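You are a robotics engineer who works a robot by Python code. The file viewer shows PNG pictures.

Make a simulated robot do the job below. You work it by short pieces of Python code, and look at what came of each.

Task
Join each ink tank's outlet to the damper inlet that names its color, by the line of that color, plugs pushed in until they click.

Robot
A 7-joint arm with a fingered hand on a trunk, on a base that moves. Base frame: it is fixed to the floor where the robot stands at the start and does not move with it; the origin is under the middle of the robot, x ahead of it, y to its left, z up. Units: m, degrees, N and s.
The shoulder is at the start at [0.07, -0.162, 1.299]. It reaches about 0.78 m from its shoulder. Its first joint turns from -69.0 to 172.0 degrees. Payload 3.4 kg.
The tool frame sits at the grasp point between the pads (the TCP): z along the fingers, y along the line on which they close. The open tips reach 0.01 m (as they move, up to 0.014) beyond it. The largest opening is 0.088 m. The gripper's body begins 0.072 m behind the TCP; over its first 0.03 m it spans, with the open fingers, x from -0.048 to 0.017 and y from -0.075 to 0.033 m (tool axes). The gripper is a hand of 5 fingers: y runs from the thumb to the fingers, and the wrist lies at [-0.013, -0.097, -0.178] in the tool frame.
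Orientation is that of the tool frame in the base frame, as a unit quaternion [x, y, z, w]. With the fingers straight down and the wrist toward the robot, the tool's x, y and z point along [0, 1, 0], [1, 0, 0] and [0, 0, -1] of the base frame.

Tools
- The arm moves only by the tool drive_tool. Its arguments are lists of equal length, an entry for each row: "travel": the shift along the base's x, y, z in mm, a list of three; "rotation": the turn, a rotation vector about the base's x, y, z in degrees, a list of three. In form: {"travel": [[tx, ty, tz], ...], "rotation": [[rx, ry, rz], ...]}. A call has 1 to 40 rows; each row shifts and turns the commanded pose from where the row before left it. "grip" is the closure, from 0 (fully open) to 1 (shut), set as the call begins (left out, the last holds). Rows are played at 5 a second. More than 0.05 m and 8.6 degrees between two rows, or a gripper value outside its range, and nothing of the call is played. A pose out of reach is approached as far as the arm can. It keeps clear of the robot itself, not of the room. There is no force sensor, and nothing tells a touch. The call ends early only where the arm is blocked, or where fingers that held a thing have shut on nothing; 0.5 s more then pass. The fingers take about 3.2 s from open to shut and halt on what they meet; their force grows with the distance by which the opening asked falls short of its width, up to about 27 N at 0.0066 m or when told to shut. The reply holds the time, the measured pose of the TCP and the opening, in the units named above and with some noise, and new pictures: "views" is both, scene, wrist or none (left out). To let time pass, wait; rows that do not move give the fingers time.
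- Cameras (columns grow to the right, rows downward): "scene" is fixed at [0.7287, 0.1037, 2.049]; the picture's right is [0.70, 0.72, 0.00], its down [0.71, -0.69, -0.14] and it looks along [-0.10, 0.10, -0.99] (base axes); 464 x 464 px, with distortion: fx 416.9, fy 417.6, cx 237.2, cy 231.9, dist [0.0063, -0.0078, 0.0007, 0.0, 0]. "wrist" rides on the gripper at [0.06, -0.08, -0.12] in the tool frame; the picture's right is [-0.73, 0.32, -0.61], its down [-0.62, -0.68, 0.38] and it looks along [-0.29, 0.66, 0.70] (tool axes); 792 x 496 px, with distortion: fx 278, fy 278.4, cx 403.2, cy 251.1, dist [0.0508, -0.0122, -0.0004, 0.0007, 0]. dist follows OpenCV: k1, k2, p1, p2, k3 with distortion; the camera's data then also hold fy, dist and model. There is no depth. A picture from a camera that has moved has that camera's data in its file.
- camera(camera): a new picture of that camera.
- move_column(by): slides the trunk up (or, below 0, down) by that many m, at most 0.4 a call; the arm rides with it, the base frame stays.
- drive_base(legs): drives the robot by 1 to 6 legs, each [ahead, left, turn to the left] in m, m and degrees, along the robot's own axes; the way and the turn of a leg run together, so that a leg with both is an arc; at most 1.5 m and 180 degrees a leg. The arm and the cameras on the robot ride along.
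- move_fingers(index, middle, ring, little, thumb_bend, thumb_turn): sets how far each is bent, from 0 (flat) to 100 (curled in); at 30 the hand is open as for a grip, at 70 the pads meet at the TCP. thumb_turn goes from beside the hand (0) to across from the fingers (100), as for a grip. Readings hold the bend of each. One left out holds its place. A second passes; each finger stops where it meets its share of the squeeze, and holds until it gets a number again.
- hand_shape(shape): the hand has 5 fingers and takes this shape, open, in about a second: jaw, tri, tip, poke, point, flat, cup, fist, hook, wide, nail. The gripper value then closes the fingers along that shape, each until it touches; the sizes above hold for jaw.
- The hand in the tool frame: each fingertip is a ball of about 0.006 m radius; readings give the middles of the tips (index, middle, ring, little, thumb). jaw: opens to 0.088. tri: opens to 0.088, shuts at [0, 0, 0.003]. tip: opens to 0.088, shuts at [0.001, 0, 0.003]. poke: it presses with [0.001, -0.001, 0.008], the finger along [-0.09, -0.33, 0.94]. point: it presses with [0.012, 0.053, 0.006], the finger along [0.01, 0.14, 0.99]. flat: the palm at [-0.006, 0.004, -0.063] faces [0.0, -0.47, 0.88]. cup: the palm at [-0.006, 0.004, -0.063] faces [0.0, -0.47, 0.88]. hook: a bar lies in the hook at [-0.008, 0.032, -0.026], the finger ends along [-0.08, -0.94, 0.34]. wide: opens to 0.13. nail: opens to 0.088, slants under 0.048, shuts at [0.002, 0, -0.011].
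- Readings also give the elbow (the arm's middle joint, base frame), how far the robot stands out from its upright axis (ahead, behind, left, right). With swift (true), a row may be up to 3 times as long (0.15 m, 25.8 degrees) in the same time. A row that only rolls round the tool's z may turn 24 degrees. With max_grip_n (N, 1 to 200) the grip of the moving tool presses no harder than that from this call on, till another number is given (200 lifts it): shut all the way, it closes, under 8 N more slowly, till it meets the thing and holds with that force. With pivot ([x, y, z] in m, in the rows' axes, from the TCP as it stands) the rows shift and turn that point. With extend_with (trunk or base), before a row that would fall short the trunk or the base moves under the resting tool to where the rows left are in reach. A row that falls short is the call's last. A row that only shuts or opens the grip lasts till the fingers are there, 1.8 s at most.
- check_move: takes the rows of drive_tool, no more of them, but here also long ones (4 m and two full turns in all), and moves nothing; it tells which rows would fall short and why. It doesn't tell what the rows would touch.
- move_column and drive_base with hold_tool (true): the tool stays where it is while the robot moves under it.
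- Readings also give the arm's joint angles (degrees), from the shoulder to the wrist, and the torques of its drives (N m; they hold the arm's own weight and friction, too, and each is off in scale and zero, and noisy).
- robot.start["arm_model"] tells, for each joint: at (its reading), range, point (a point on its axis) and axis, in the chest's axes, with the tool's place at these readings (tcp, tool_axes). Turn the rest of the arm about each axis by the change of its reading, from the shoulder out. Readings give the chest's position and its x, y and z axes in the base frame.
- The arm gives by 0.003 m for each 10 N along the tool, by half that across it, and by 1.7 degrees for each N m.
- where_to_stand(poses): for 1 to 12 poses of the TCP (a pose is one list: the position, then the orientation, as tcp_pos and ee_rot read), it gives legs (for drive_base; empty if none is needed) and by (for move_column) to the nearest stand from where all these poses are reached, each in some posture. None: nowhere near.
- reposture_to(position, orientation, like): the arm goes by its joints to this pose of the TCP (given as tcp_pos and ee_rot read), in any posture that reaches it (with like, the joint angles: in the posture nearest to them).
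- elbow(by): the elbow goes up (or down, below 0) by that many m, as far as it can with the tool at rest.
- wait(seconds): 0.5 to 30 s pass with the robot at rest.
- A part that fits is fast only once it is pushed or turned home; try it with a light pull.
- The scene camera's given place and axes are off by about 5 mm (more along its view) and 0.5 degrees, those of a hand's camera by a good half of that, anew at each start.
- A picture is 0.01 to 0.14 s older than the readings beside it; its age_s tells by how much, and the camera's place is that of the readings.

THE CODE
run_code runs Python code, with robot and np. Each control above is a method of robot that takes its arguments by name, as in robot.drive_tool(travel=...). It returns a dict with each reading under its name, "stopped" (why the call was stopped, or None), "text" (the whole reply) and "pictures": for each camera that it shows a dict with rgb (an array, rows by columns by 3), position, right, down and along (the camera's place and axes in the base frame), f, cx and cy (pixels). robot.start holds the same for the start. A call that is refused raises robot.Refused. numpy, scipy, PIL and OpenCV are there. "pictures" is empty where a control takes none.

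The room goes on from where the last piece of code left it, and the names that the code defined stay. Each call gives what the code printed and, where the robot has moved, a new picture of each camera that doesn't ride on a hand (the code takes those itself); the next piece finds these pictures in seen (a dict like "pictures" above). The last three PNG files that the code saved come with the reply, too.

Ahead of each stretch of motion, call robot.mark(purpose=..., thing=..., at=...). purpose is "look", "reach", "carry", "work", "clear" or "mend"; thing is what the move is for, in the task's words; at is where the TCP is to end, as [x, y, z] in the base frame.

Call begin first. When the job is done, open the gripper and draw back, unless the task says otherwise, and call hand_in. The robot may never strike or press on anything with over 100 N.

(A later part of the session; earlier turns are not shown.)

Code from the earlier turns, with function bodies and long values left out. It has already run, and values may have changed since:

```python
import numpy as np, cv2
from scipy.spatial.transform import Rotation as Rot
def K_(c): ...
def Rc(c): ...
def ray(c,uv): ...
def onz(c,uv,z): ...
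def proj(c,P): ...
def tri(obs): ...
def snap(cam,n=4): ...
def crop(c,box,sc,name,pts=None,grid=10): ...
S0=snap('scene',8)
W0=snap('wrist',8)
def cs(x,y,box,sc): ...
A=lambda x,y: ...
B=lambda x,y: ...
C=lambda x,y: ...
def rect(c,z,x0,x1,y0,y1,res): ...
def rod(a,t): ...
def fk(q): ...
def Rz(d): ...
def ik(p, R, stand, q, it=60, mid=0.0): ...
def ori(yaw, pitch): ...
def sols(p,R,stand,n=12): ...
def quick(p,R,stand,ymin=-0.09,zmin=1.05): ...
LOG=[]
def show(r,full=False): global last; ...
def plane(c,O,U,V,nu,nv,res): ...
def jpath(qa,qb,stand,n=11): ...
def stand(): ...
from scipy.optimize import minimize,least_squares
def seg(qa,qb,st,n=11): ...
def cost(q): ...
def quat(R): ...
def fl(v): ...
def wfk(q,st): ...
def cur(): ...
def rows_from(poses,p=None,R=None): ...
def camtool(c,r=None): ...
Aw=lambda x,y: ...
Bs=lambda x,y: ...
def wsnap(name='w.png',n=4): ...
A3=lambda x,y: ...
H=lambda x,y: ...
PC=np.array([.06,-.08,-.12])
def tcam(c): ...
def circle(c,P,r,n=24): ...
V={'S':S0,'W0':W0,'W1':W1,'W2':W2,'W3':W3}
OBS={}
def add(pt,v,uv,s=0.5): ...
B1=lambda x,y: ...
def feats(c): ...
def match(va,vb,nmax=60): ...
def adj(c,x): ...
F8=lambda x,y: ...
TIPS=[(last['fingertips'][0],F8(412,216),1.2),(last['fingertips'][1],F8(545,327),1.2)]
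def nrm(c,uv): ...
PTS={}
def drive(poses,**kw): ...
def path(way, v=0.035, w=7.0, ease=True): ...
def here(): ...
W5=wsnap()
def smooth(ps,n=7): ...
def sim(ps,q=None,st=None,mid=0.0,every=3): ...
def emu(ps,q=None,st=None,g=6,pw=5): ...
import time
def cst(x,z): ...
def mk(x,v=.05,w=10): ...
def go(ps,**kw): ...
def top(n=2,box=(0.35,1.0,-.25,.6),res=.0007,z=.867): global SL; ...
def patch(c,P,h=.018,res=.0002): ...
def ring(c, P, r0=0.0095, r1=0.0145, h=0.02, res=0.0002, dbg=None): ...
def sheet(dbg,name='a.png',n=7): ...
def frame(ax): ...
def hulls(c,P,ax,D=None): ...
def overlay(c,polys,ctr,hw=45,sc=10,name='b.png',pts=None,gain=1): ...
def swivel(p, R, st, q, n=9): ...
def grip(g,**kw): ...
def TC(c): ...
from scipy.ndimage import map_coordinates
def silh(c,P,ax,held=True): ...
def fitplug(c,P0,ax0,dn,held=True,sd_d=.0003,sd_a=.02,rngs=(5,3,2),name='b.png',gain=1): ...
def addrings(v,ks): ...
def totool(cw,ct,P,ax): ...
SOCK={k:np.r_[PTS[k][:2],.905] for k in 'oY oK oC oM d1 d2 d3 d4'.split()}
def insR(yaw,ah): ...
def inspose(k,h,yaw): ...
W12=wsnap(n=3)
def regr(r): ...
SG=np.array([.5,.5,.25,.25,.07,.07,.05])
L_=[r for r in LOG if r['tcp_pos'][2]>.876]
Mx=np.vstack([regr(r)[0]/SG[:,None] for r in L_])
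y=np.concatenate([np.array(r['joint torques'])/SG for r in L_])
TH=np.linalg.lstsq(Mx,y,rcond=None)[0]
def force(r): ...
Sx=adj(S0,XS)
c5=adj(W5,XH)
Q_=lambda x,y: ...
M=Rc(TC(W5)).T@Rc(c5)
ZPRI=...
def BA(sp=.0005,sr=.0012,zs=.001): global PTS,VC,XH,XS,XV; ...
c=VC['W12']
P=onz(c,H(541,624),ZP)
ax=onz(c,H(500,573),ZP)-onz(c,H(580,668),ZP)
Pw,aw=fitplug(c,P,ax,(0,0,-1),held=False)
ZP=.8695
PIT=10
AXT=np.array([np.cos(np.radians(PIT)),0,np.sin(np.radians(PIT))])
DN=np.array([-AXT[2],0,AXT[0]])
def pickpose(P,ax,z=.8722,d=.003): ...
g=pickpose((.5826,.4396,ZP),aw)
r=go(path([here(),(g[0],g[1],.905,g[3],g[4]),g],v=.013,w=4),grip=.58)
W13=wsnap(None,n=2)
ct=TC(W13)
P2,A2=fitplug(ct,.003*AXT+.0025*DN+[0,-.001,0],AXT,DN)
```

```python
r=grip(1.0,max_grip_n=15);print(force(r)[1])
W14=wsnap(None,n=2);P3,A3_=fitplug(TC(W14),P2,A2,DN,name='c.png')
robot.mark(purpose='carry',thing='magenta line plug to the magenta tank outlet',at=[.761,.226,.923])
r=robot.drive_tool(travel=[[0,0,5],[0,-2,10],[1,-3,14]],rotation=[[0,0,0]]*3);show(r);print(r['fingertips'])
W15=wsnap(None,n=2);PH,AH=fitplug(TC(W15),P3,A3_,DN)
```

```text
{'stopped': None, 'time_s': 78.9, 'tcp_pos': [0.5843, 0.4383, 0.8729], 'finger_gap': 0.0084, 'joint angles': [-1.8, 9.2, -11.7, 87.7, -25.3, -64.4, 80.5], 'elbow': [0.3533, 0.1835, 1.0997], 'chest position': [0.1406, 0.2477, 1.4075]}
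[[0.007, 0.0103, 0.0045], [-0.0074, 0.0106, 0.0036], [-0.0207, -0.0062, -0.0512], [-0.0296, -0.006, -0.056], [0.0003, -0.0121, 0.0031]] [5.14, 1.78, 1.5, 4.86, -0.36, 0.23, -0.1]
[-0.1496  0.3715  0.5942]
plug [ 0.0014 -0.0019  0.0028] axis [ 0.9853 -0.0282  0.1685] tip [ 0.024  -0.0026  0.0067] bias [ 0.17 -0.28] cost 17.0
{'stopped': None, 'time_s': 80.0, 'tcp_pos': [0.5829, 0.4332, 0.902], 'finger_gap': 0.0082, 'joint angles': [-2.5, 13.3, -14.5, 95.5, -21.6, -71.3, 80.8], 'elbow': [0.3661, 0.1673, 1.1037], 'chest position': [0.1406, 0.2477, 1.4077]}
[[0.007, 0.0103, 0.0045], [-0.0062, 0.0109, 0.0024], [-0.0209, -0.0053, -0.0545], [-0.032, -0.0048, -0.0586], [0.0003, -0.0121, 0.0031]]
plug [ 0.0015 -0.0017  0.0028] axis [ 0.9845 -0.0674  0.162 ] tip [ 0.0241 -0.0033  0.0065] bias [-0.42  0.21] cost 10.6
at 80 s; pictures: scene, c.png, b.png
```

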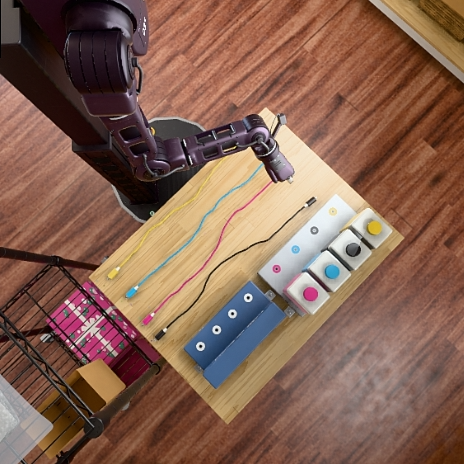

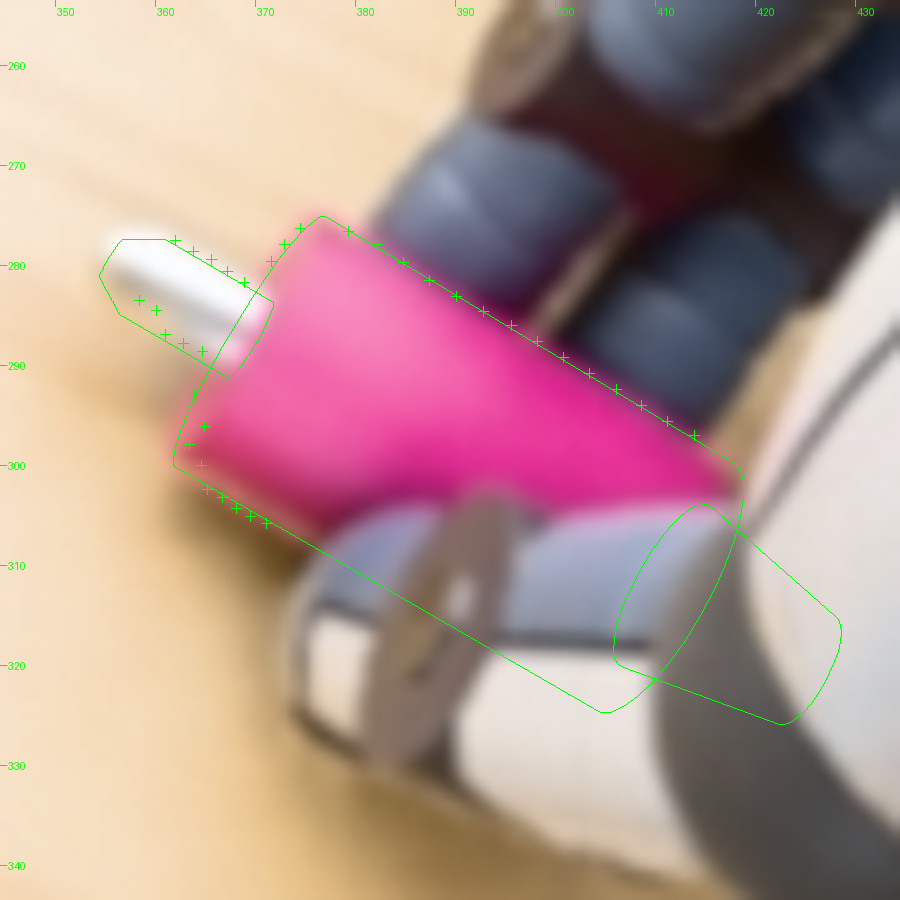

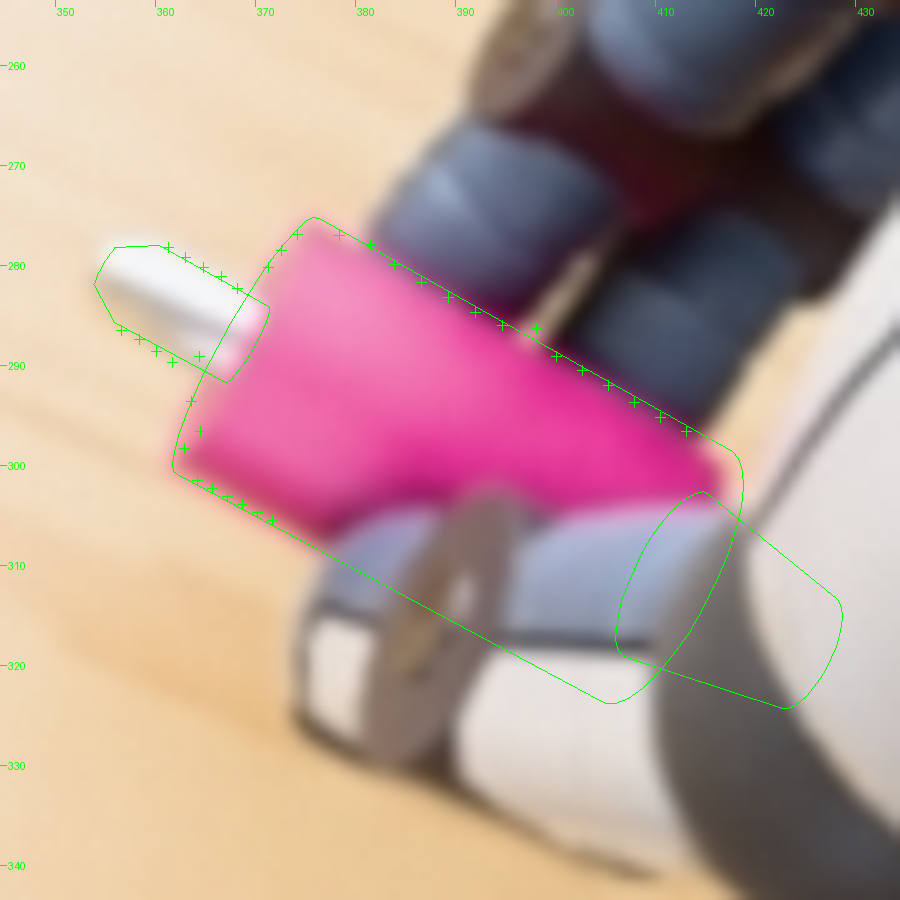

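```python
AH=np.array([.987,-.04,.155]);AH/=np.linalg.norm(AH)
def insR(yaw,ah):
    R=ori(yaw,-80);v=R@ah;w=np.cross(v,[0,0,-1.]);return Rot.from_rotvec(w/max(np.linalg.norm(w),1e-9)*np.arcsin(np.linalg.norm(w))).as_matrix()@R
def endon(ps,R):
    d=Rot.from_matrix(R@ps[-1][1].T).as_rotvec();n=len(ps)
    return [(p,Rot.from_rotvec(d*(i+1)/n).as_matrix()@Q) for i,(p,Q) in enumerate(ps)]
p,R=inspose('oM',.04,60);print(p,R@PC)
ps=endon(path([here(),(.62,.39,.955,12,-15),(.70,.29,.99,38,-55),(*p,60,-80)],v=.03,w=6.5),R);print(len(ps))
r=go(ps);print(r['fingertips'])
time.sleep(.6);W16=wsnap(n=3);top()
P2,A2=fitplug(TC(W16),PH,AH,DN,rngs=(6,4,2))
```

```text
[0.7604 0.2256 0.9711] [-0.1499 -0.0039 -0.0438]
20
{'stopped': None, 'time_s': 84.4, 'tcp_pos': [0.7605, 0.224, 0.9702], 'finger_gap': 0.0082, 'joint angles': [-15.0, 28.2, -1.3, 80.1, -81.0, -40.7, 38.6], 'elbow': [0.3933, 0.0702, 1.1361], 'chest position': [0.1411, 0.2471, 1.4077]}
[[0.007, 0.0103, 0.0045], [-0.0062, 0.0109, 0.0024], [-0.0209, -0.0053, -0.0545], [-0.032, -0.0048, -0.0586], [0.0003, -0.0121, 0.0031]]
plug [ 0.0008 -0.0016  0.0027] axis [ 0.9859 -0.0398  0.1628] tip [ 0.0235 -0.0025  0.0065] bias [-0.53 -0.12] cost 11.9
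at 85 s; pictures: scene, w.png, a.png, b.png
```

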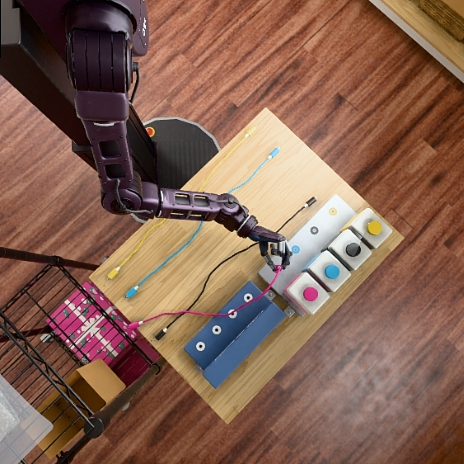

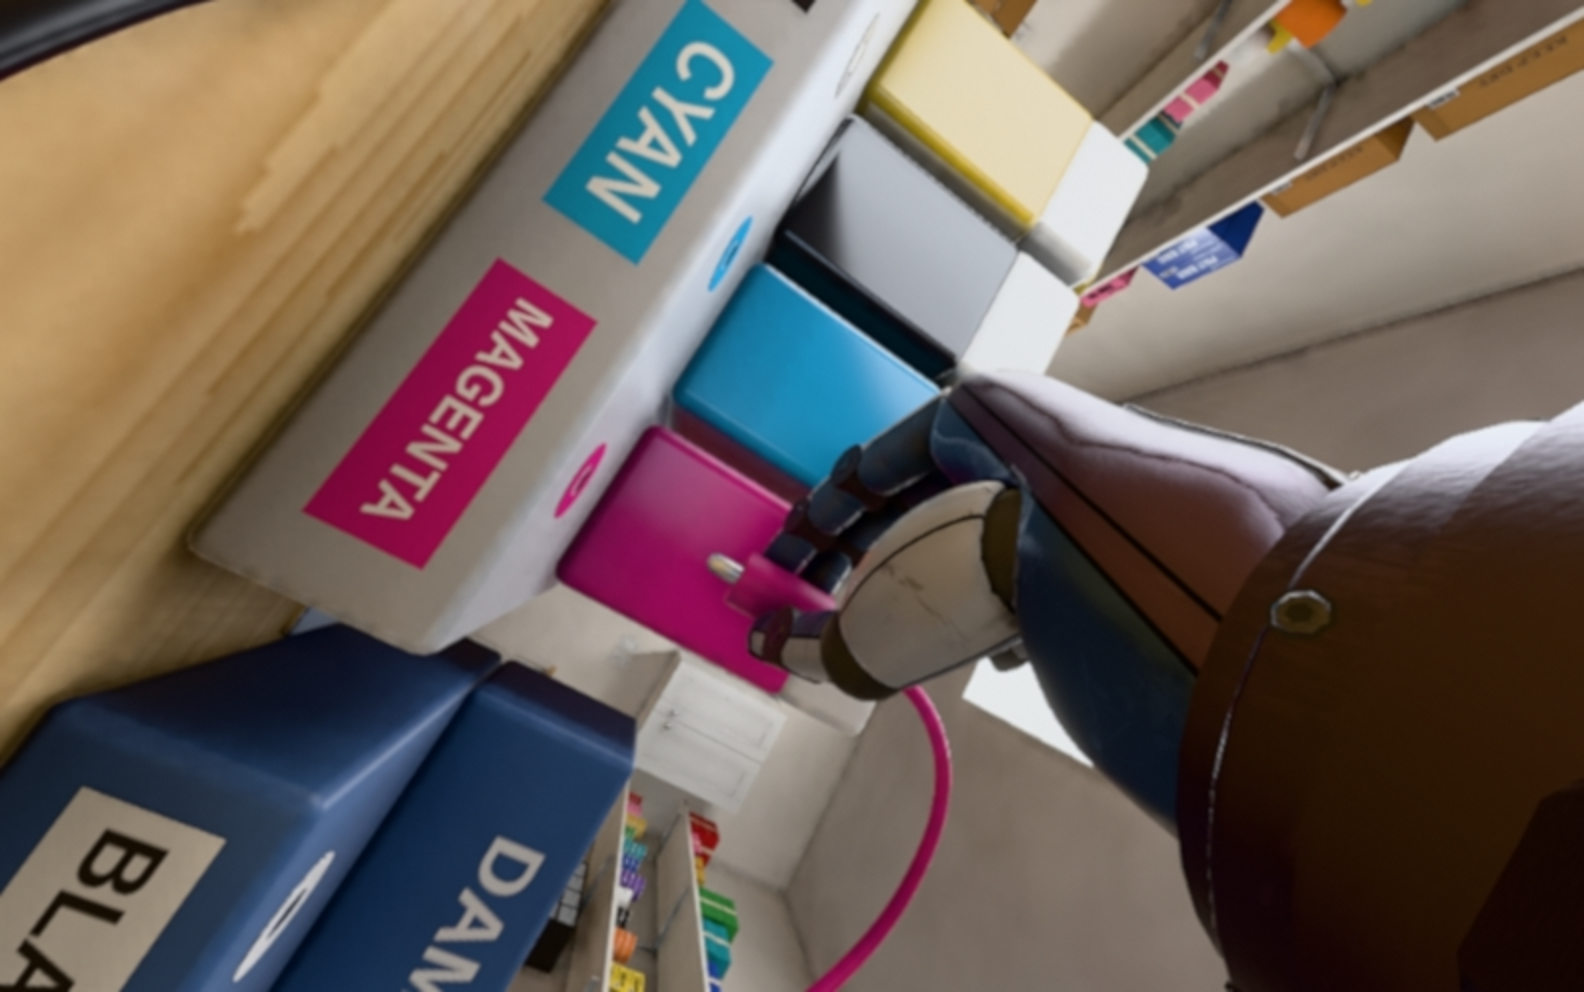

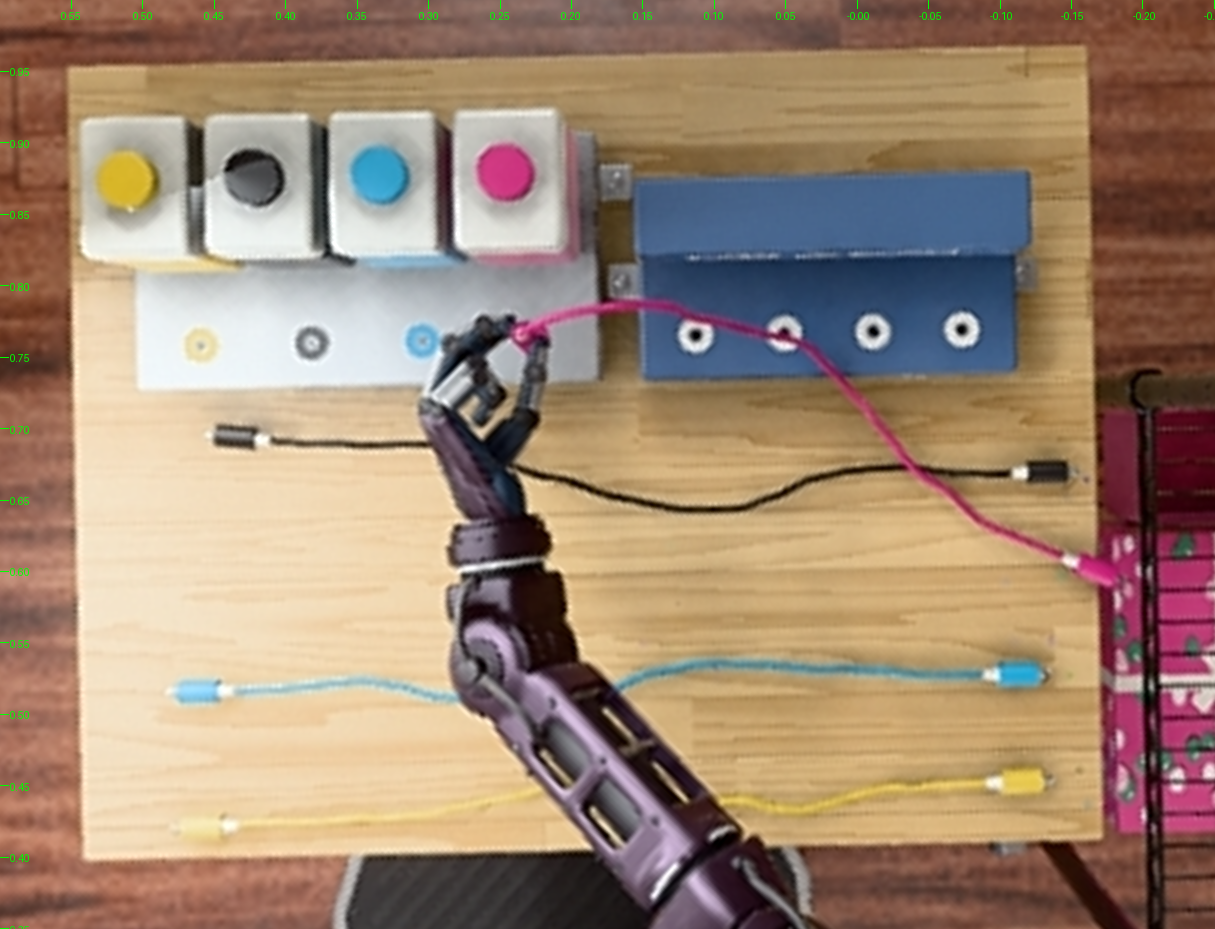

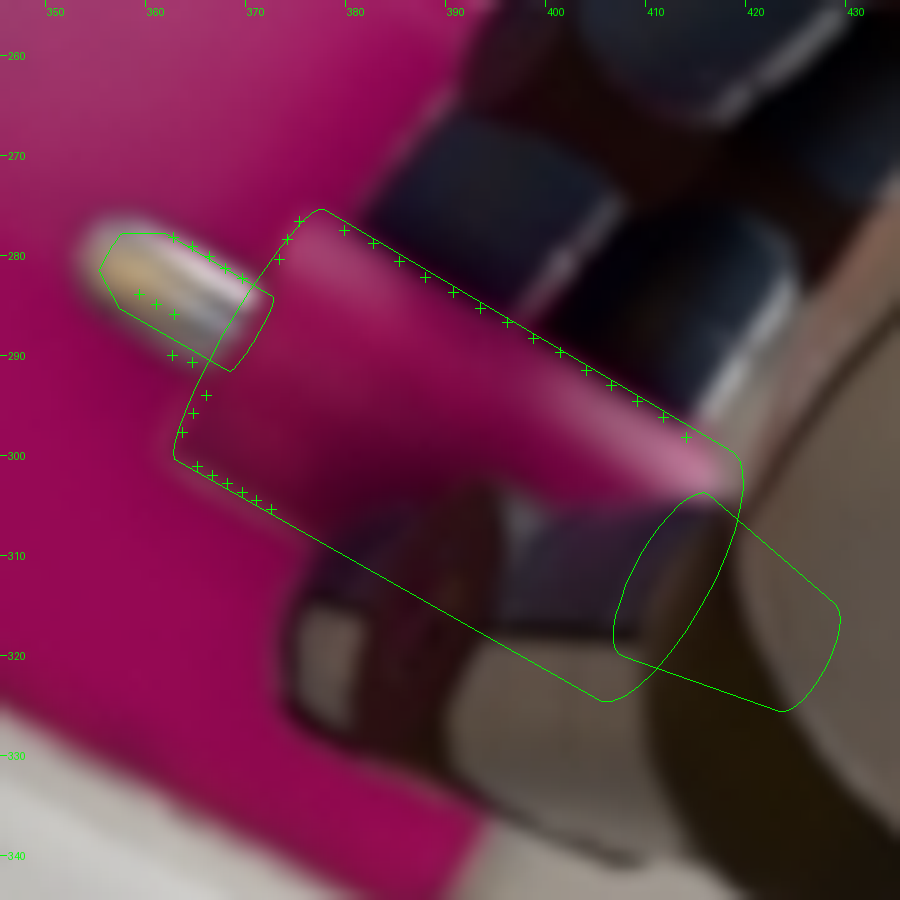

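```python
V['W16']=W16
robot.mark(purpose='mend',thing='magenta line, its far plug pushed to the table edge',at=[.58,.46,.8725])
ps=path([here(),(.69,.32,.975,38,-55),(.605,.425,.935,10,-12),(.58,.458,.895,0,7),(.58,.46,.8725,0,10)],v=.03,w=6.5);print(len(ps))
r=go(ps);print(force(r)[1])
top();W17=wsnap(n=1)
c=adj(W16,XH);overlay(c,[proj(c,SOCK['oM']+.012*np.c_[np.cos(t_:=np.linspace(0,6.28,40)),np.sin(t_),0*t_])],proj(c,SOCK['oM']),30,12)
```

```text
20
{'stopped': None, 'time_s': 89.3, 'tcp_pos': [0.5822, 0.4604, 0.8741], 'finger_gap': 0.0081, 'joint angles': [-0.3, 4.3, -6.9, 85.6, -25.2, -59.0, 68.9], 'elbow': [0.3408, 0.2038, 1.0995], 'chest position': [0.1403, 0.2477, 1.408]}
[ 0.2865  0.6865 -0.6435]
at 89 s; pictures: scene, a.png, w.png, b.png
```

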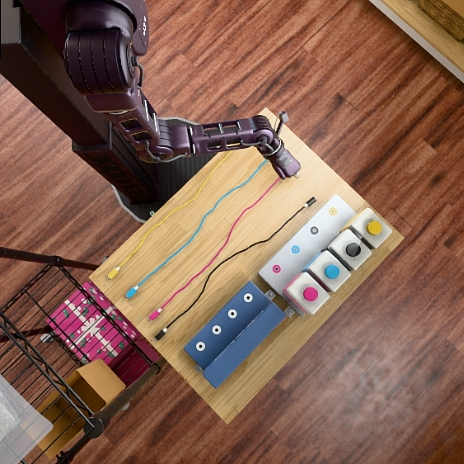

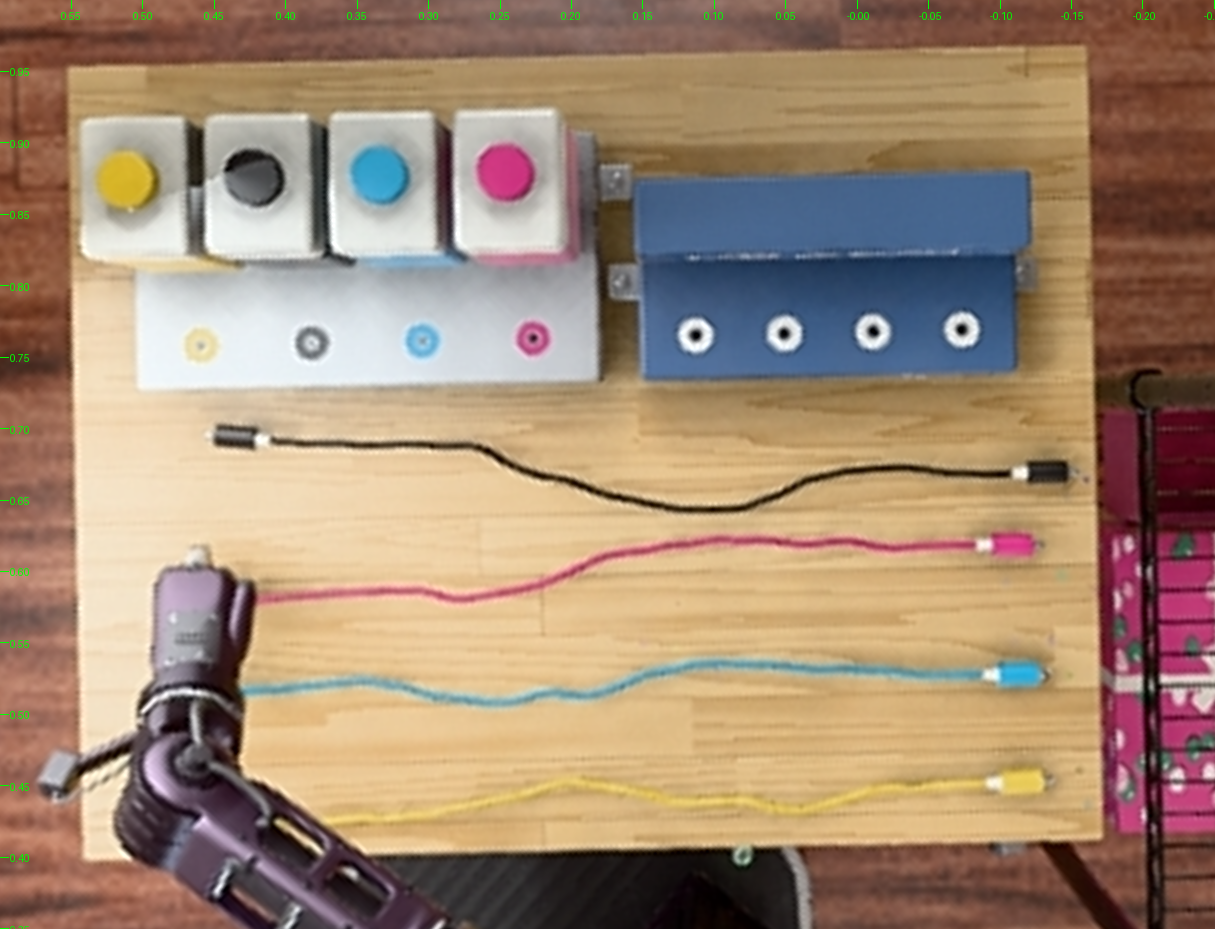

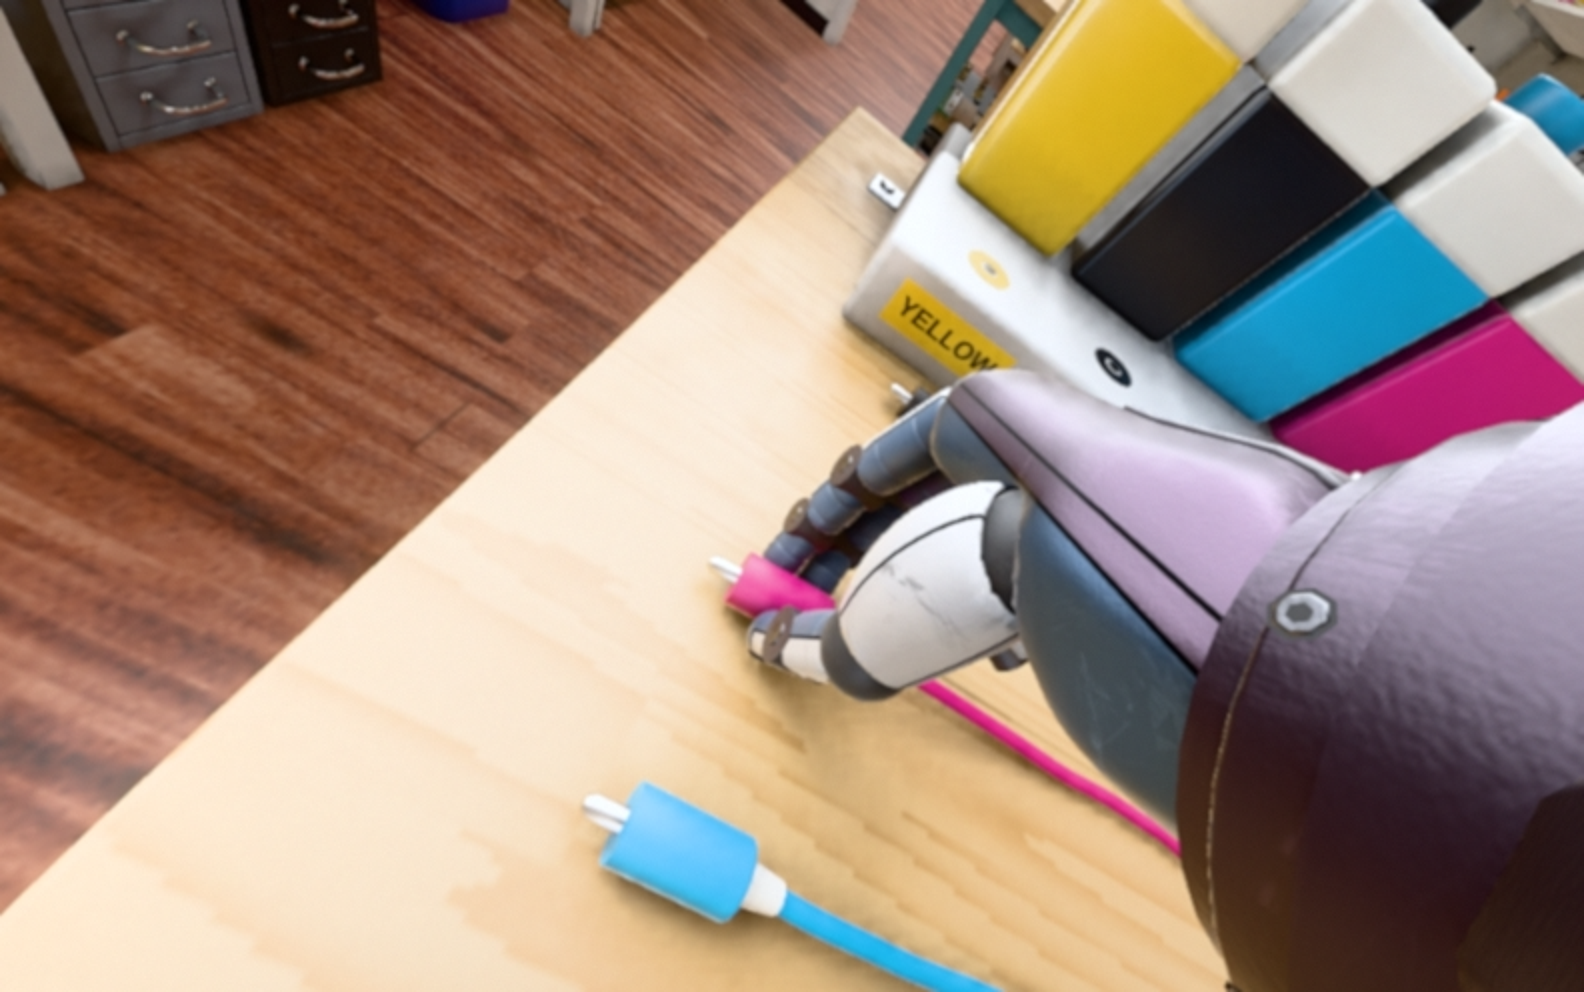

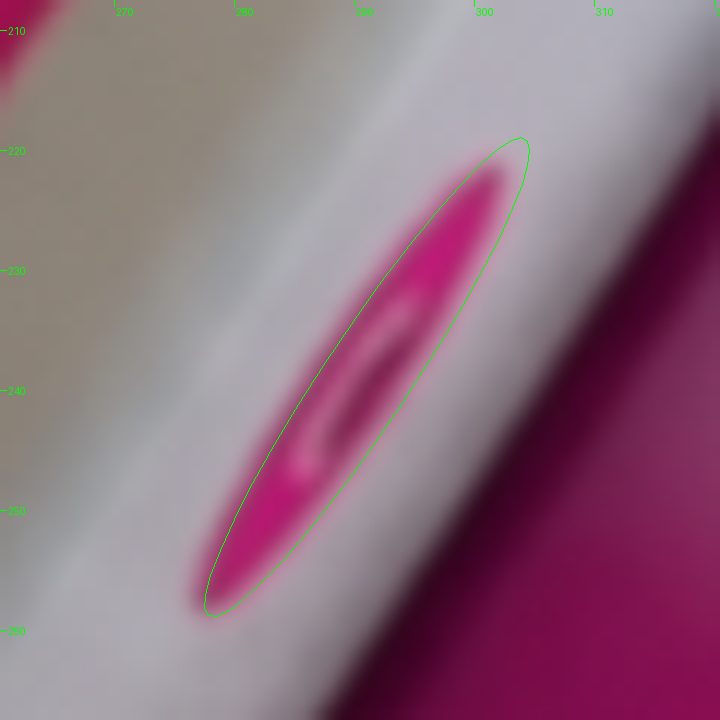

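```python
def ringpx(c,P,R0=.0115,rg=3,name=None):
    # fit the ring's outline in the picture itself (for flat views): shift in pixels
    t=np.linspace(0,2*np.pi,60,endpoint=False);U0=proj(c,np.array(P)+R0*np.c_[np.cos(t),np.sin(t),0*t]);c0=proj(c,P)
    T=np.roll(U0,-1,0)-np.roll(U0,1,0);M=np.c_[T[:,1],-T[:,0]];M/=np.linalg.norm(M,axis=1)[:,None];M*=np.sign(((U0-c0)*M).sum(1))[:,None]
    im=cv2.GaussianBlur(c['rgb'].astype(float),(0,0),.5);best=(-1,)
    def sc(x):
        U=c0+(U0-c0)*(1+x[2]/20)+x[:2];a=U+.7*M;b=U-.7*M
        d=np.stack([map_coordinates(im[...,k],[a[:,1],a[:,0]],order=1)-map_coordinates(im[...,k],[b[:,1],b[:,0]],order=1) for k in range(3)],-1)
        return -np.linalg.norm(d.mean(0))
    x0=min([np.array([i,j,0.]) for i in np.arange(-rg,rg+1) for j in np.arange(-rg,rg+1)],key=sc)
    x=minimize(sc,x0,method='Nelder-Mead',options=dict(initial_simplex=x0+np.r_[np.zeros((1,3)),.5*np.eye(3)])).x
    if name: overlay(c,[c0+(U0-c0)*(1+x[2]/20)+x[:2]],c0,40,10,name,pts=c0+x[:2])
    return c0+x[:2],x
c=adj(W16,XH)
for k in ('oM','oC','d1'):
    uv,x=ringpx(c,SOCK[k],rg=5);print(k,uv,x);add(k,'W16',uv,.35)
for k,o_ in {'lY1':{'W11':(868,270),'W9':(361,247),'W12':(727,330)},'lY2':{'W11':(848,314),'W9':(365,282),'W12':(706,353)},'lY3':{'W11':(995,339),'W9':(486,314),'W12':(806,427)},
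  'lC1':{'W16':(774,61),'W9':(659,409)},'lC2':{'W16':(636,265),'W9':(764,465)},'lC3':{'W16':(542,202),'W9':(751,490)}}.items():
    for v,xy in o_.items(): add(k,v,H(*xy),.7)
sd=BA();print(XV['W16'])
for k in ('lY1','lY2','lY3','lC1','lC2','lC3','pinM','spot1','seam'): print(k,PTS[k])
c=VC['W9'];P=onz(c,H(398,368),ZP);PK,AK=fitplug(c,P,(.06,1,0),(0,0,-1),held=False)
robot.mark(purpose='clear',thing='magenta line',at=[.6,.455,.92])
r=grip(.6)
```

```text
oM [289.8106 239.9709] [-1.7708  1.1719 -0.7447]
oC [364.2598 127.1167] [-1.6801  1.491  -0.8088]
d1 [143.3272 455.649 ] [-2.1418  0.3886  0.1197]
rms 0.6275303268627753 XH [ 0.0011  0.0022 -0.0037  0.0028  0.002  -0.0045] [0.0004 0.0004 0.0006 0.0009 0.0008 0.0009] XS [ 0.001   0.0002  0.0002  0.0016 -0.0013  0.0038]
{'oY': array([0.758 , 0.4471, 0.906 ]), 'oK': array([0.7595, 0.3723, 0.906 ]), 'oC': array([0.761 , 0.2974, 0.906 ]), 'oM': array([0.7624, 0.2226, 0.906 ]), 'd1': array([0.7653, 0.1126, 0.9061]), 'd2': array([0.7665, 0.0527, 0.9061]), 'd3': array([ 0.7676, -0.0072,  0.9061]), 'd4': array([ 0.7688, -0.0672,  0.9061])}
[ 0.0002 -0.0001 -0.0001 -0.0003 -0.0001  0.0002]
lY1 [0.7272 0.4759 0.8947]
lY2 [0.7237 0.4751 0.8765]
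lY3 [0.7291 0.4167 0.8948]
lC1 [0.7296 0.3263 0.896 ]
lC2 [0.7324 0.2677 0.8955]
lC3 [0.7313 0.267  0.8746]
pinM [0.5834 0.4679 0.8699]
spot1 [ 0.5923 -0.1043  0.8625]
seam [ 0.9677 -0.1189  0.8624]
plug [0.6951 0.4332 0.8695] axis [0.0773 0.997  0.0038] tip [0.6969 0.4562 0.8696] bias [-0.46 -1.58] cost 8.5
{'stopped': None, 'time_s': 90.8, 'tcp_pos': [0.5818, 0.4596, 0.8718], 'finger_gap': 0.0363, 'joint angles': [-0.3, 4.4, -6.8, 85.5, -25.1, -59.0, 68.8], 'elbow': [0.3427, 0.2052, 1.0971], 'chest position': [0.1403, 0.2477, 1.408]}
[[0.0074, 0.0231, 0.0031], [-0.0076, 0.0238, 0.0029], [-0.0203, -0.0058, -0.048], [-0.0302, -0.0066, -0.0524], [-0.0003, -0.0235, 0.0018]] [5.99, 0.52, 1.03, 5.2, -0.35, 0.37, -0.07]
at 91 s; pictures: scene, b.png
```

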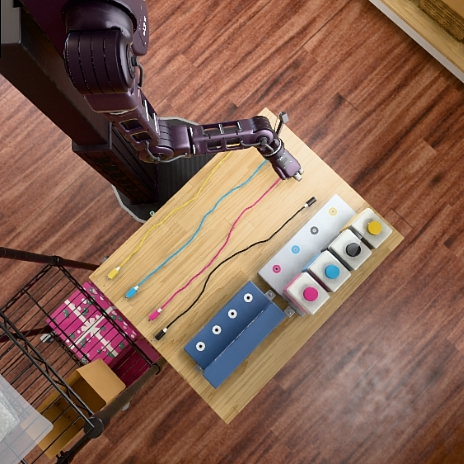

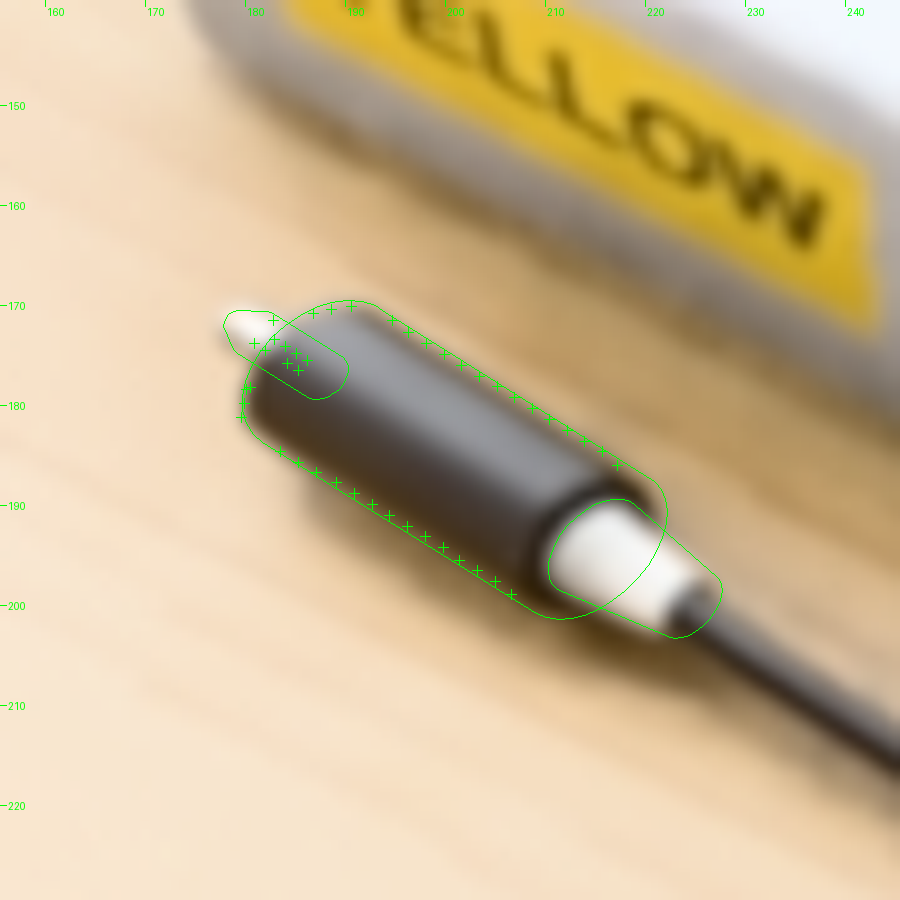

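```python
robot.mark(purpose='reach',thing='left plug of the black line',at=[.678,.4305,.8725])
r=go(path([here(),(.59,.458,.905,0,10),(.64,.44,.915,0,10),(.666,.4305,.897,0,10)],v=.016,w=5),grip=.1);print(r['fingertips'])
W18=wsnap(n=2);c=adj(W18,XH);PK,AK=fitplug(c,PK,AK,(0,0,-1),held=False)
top(4,(.62,.78,.36,.52),.0002,.925)
```

```text
{'stopped': None, 'time_s': 93.7, 'tcp_pos': [0.6646, 0.4322, 0.8979], 'finger_gap': 0.0781, 'joint angles': [4.7, 16.5, -6.4, 83.3, -11.4, -58.9, 66.4], 'elbow': [0.4077, 0.1797, 1.1123], 'chest position': [0.1408, 0.2475, 1.4078]}
[[0.007, 0.0449, 0.0023], [-0.0065, 0.0451, 0.0027], [-0.0205, -0.0052, -0.046], [-0.0302, -0.0066, -0.0524], [0.0001, -0.0475, 0.0013]]
plug [0.6934 0.4318 0.8695] axis [0.1148 0.9934 0.0005] tip [0.696  0.4546 0.8696] bias [1.62 0.  ] cost 31.1
at 94 s; pictures: scene, w.png, b.png, a.png
```

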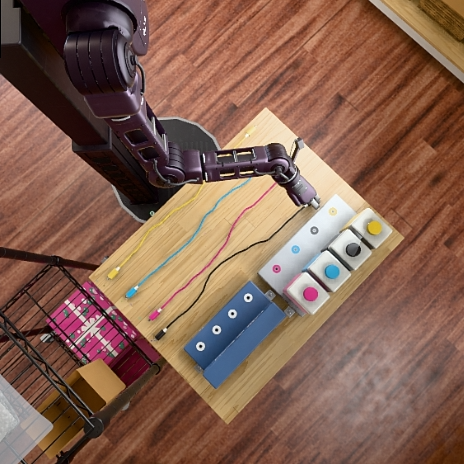

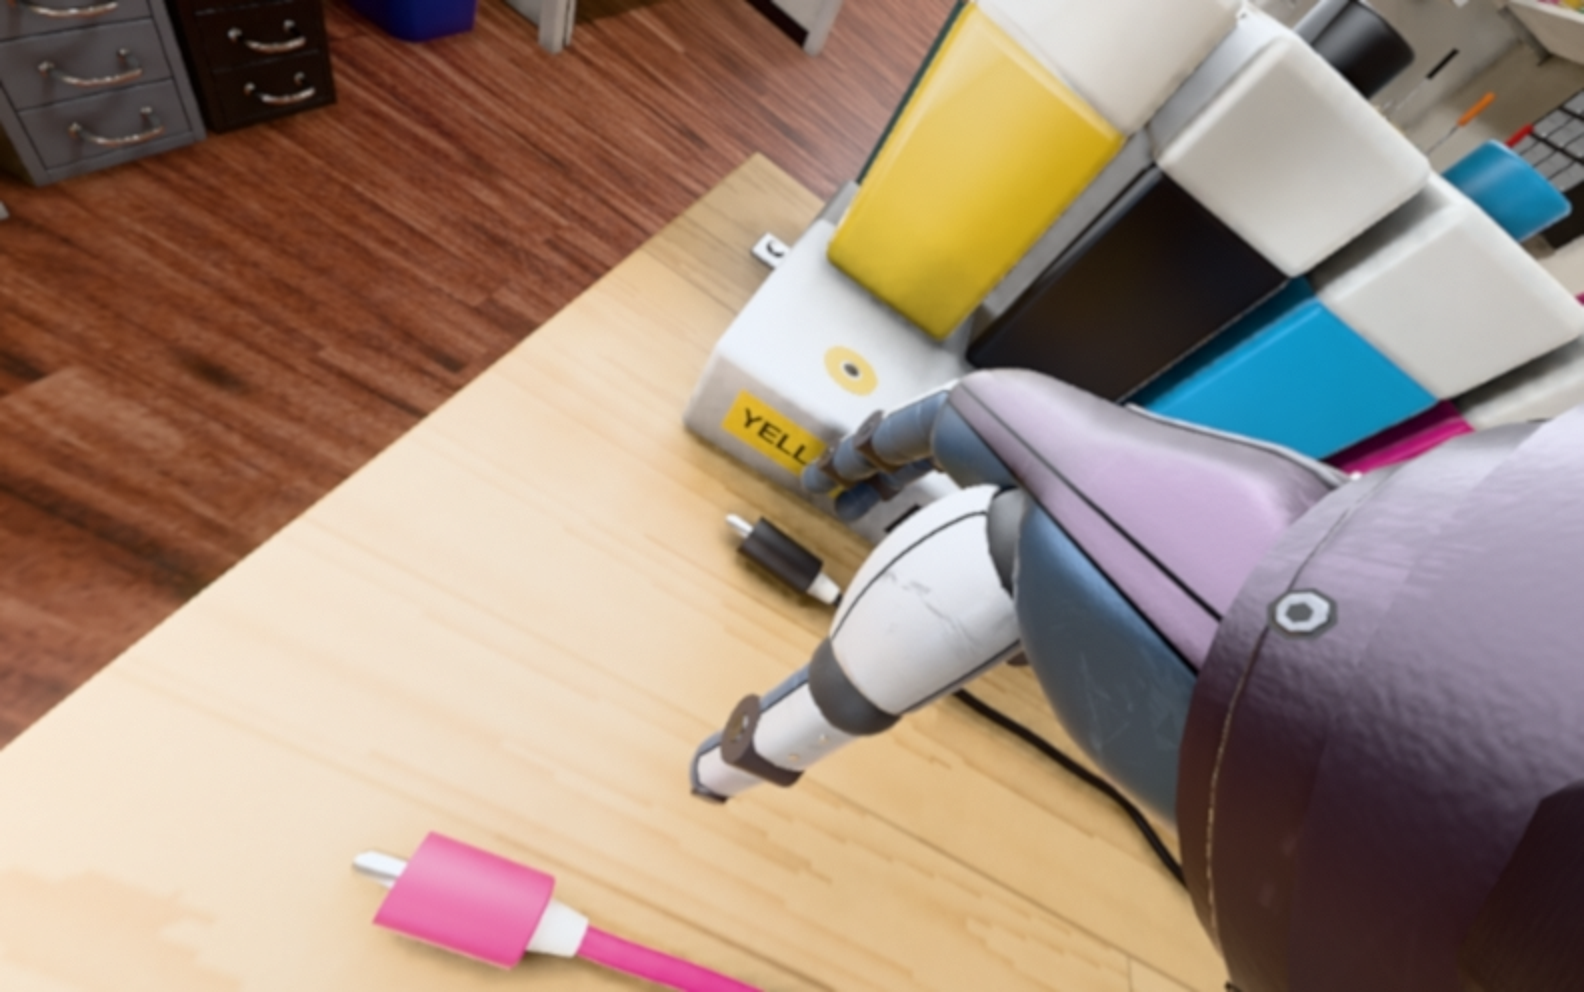

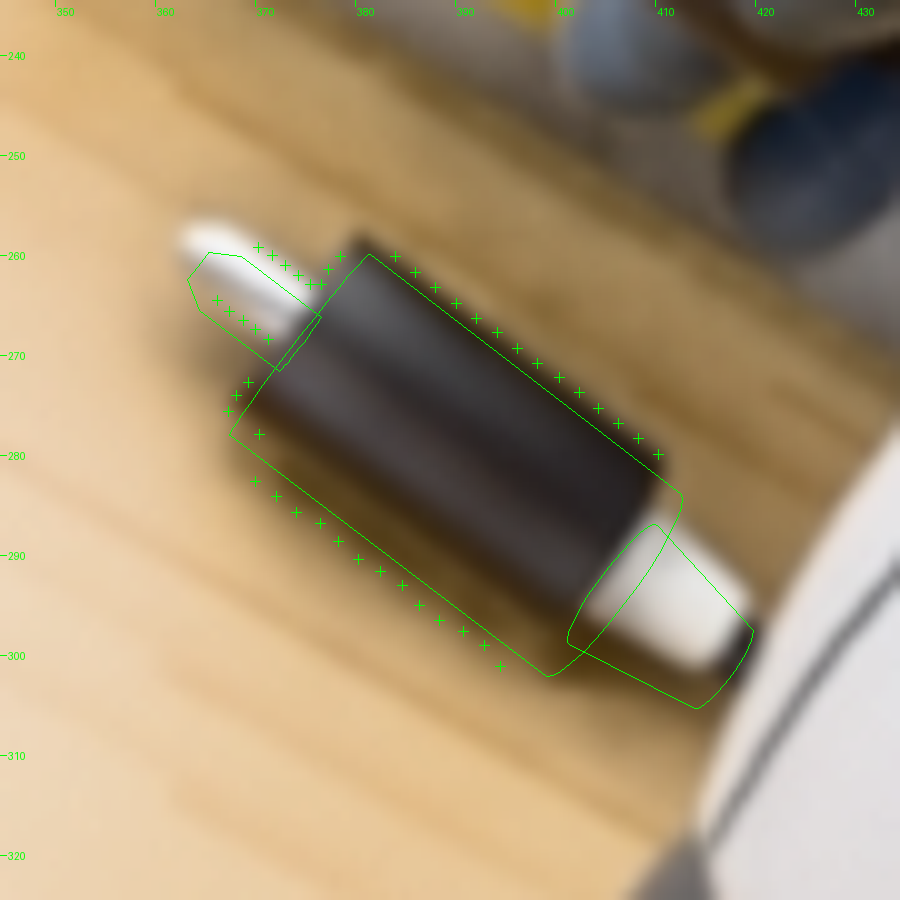

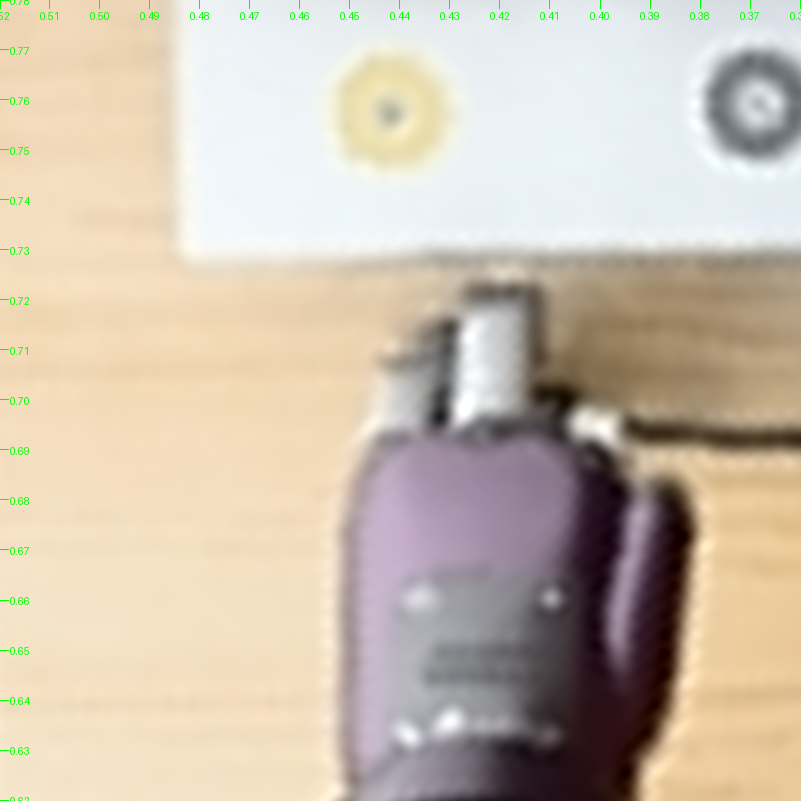

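```python
def rel(T,Q=None,**kw):
    T=[fl(t) for t in T];r=robot.drive_tool(travel=T,rotation=[fl(q) for q in Q] if Q is not None else [[0,0,0]]*len(T),**kw);show(r);print('F',force(r)[1].round(1));return r
r=rel([[2,-2,-9],[.3,-.3,-10],[0,0,-6.2]])
r=rel([[0,0,0]]*2+[[1.3,0,0]]*7,grip=.6)
W19=wsnap(None,n=2);ct=TC(W19);P=.003*AXT+.0025*DN+[0,.009,0];overlay(ct,hulls(ct,P,AXT),proj(ct,P),gain=1.5);print(r['fingertips'])
```

```text
{'stopped': None, 'time_s': 94.8, 'tcp_pos': [0.6666, 0.4292, 0.8742], 'finger_gap': 0.0781, 'joint angles': [5.7, 15.6, -6.4, 76.7, -13.0, -53.4, 67.8], 'elbow': [0.4089, 0.1914, 1.1143], 'chest position': [0.1407, 0.2475, 1.4078]}
F [ 0.2  0.1 -0.6]
{'stopped': None, 'time_s': 97.7, 'tcp_pos': [0.6762, 0.4295, 0.8724], 'finger_gap': 0.0339, 'joint angles': [6.9, 16.1, -6.2, 74.5, -12.1, -52.3, 67.2], 'elbow': [0.4129, 0.1932, 1.1179], 'chest position': [0.1413, 0.2484, 1.4079]}
F [-0.6 -0.2  0.4]
[[0.0071, 0.0236, 0.003], [-0.0068, 0.0229, 0.0033], [-0.0211, -0.0058, -0.0453], [-0.03, -0.0072, -0.0514], [0.0003, -0.0241, 0.0029]]
at 98 s; pictures: scene, b.png
```

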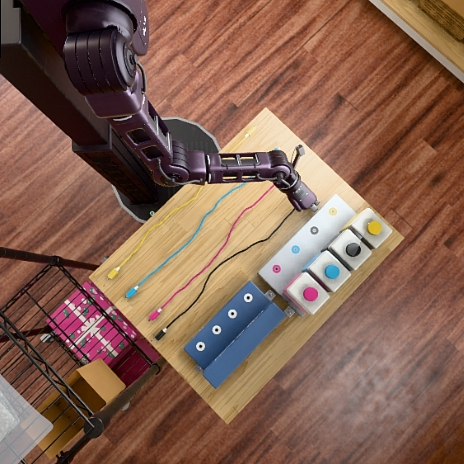

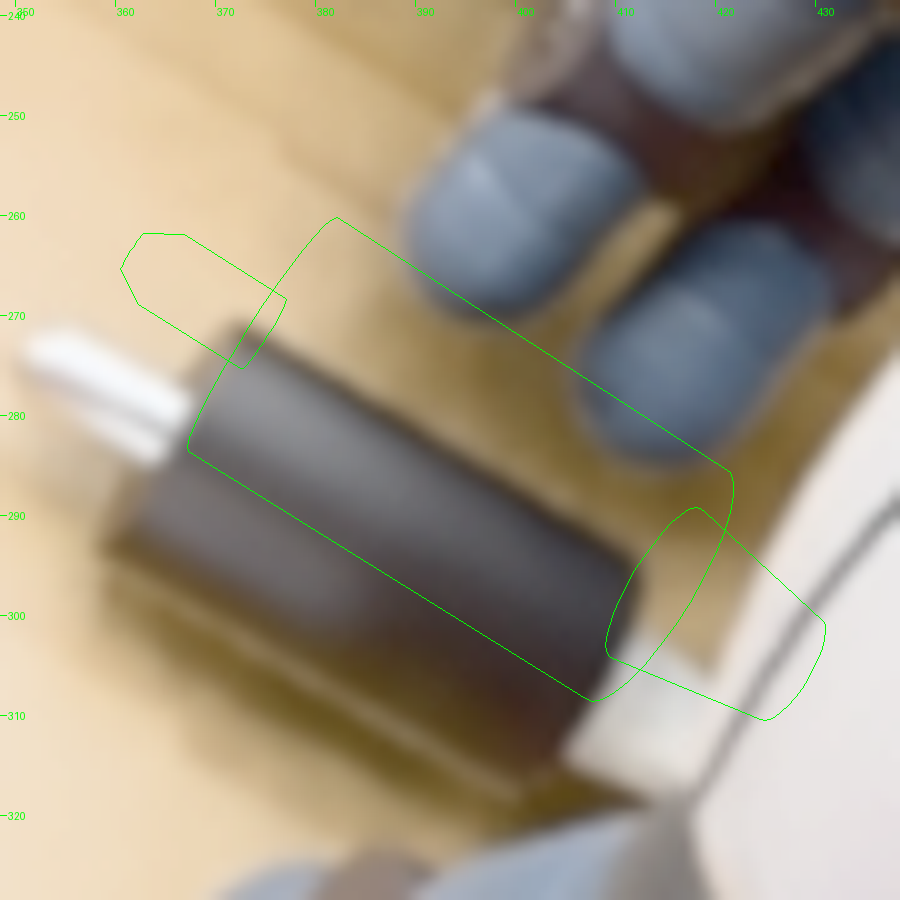

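```python
r=rel([[0,2.7,0]])
r=grip(1.0,max_grip_n=15)
W20=wsnap(None,n=2);PH0=.0025*AXT+.0025*DN+[0,-.0015,0];P3,A3_=fitplug(TC(W20),PH0,AXT,DN,name='c.png',rngs=(3,2,1.5),gain=1.5)
robot.mark(purpose='carry',thing='black line plug to the black tank outlet',at=[.758,.375,.923])
r=rel([[0,0,5],[0,-2,11],[0,-4,18]])
W21=wsnap(None,n=2);PH,AH=fitplug(TC(W21),P3,A3_,DN,gain=1.5)
```

```text
{'stopped': None, 'time_s': 98.4, 'tcp_pos': [0.6762, 0.4328, 0.8728], 'finger_gap': 0.0339, 'joint angles': [7.3, 15.8, -6.4, 74.2, -12.4, -52.4, 67.3], 'elbow': [0.4155, 0.2002, 1.1134], 'chest position': [0.1413, 0.2485, 1.4079]}
F [ 1.4  1.1 -2.1]
{'stopped': None, 'time_s': 100.2, 'tcp_pos': [0.676, 0.4326, 0.8728], 'finger_gap': 0.0099, 'joint angles': [7.3, 15.9, -6.3, 74.3, -12.4, -52.4, 67.3], 'elbow': [0.4155, 0.2002, 1.1134], 'chest position': [0.1412, 0.2484, 1.4079]}
[[0.0054, 0.0108, 0.0028], [-0.0069, 0.0121, 0.0035], [-0.0206, -0.0067, -0.0504], [-0.0296, -0.0075, -0.0549], [0.0001, -0.011, 0.0023]] [7.54, 3.72, 1.92, 4.63, -0.3, 0.39, -0.06]
plug [ 0.0026 -0.0002  0.003 ] axis [ 0.9858 -0.0088  0.1676] tip [ 0.0253 -0.0004  0.0069] bias [-0.76 -0.58] cost 8.4
{'stopped': None, 'time_s': 101.3, 'tcp_pos': [0.6754, 0.4264, 0.9062], 'finger_gap': 0.0099, 'joint angles': [5.0, 17.6, -5.1, 84.0, -9.5, -59.6, 64.5], 'elbow': [0.4122, 0.1814, 1.114], 'chest position': [0.1412, 0.2483, 1.4079]}
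F [ 1.6  1.2 -2.4]
plug [ 0.0028 -0.0008  0.0031] axis [ 0.9868 -0.0074  0.162 ] tip [ 0.0255 -0.001   0.0068] bias [-0.38 -0.45] cost 13.7
at 101 s; pictures: scene, c.png, b.png
```

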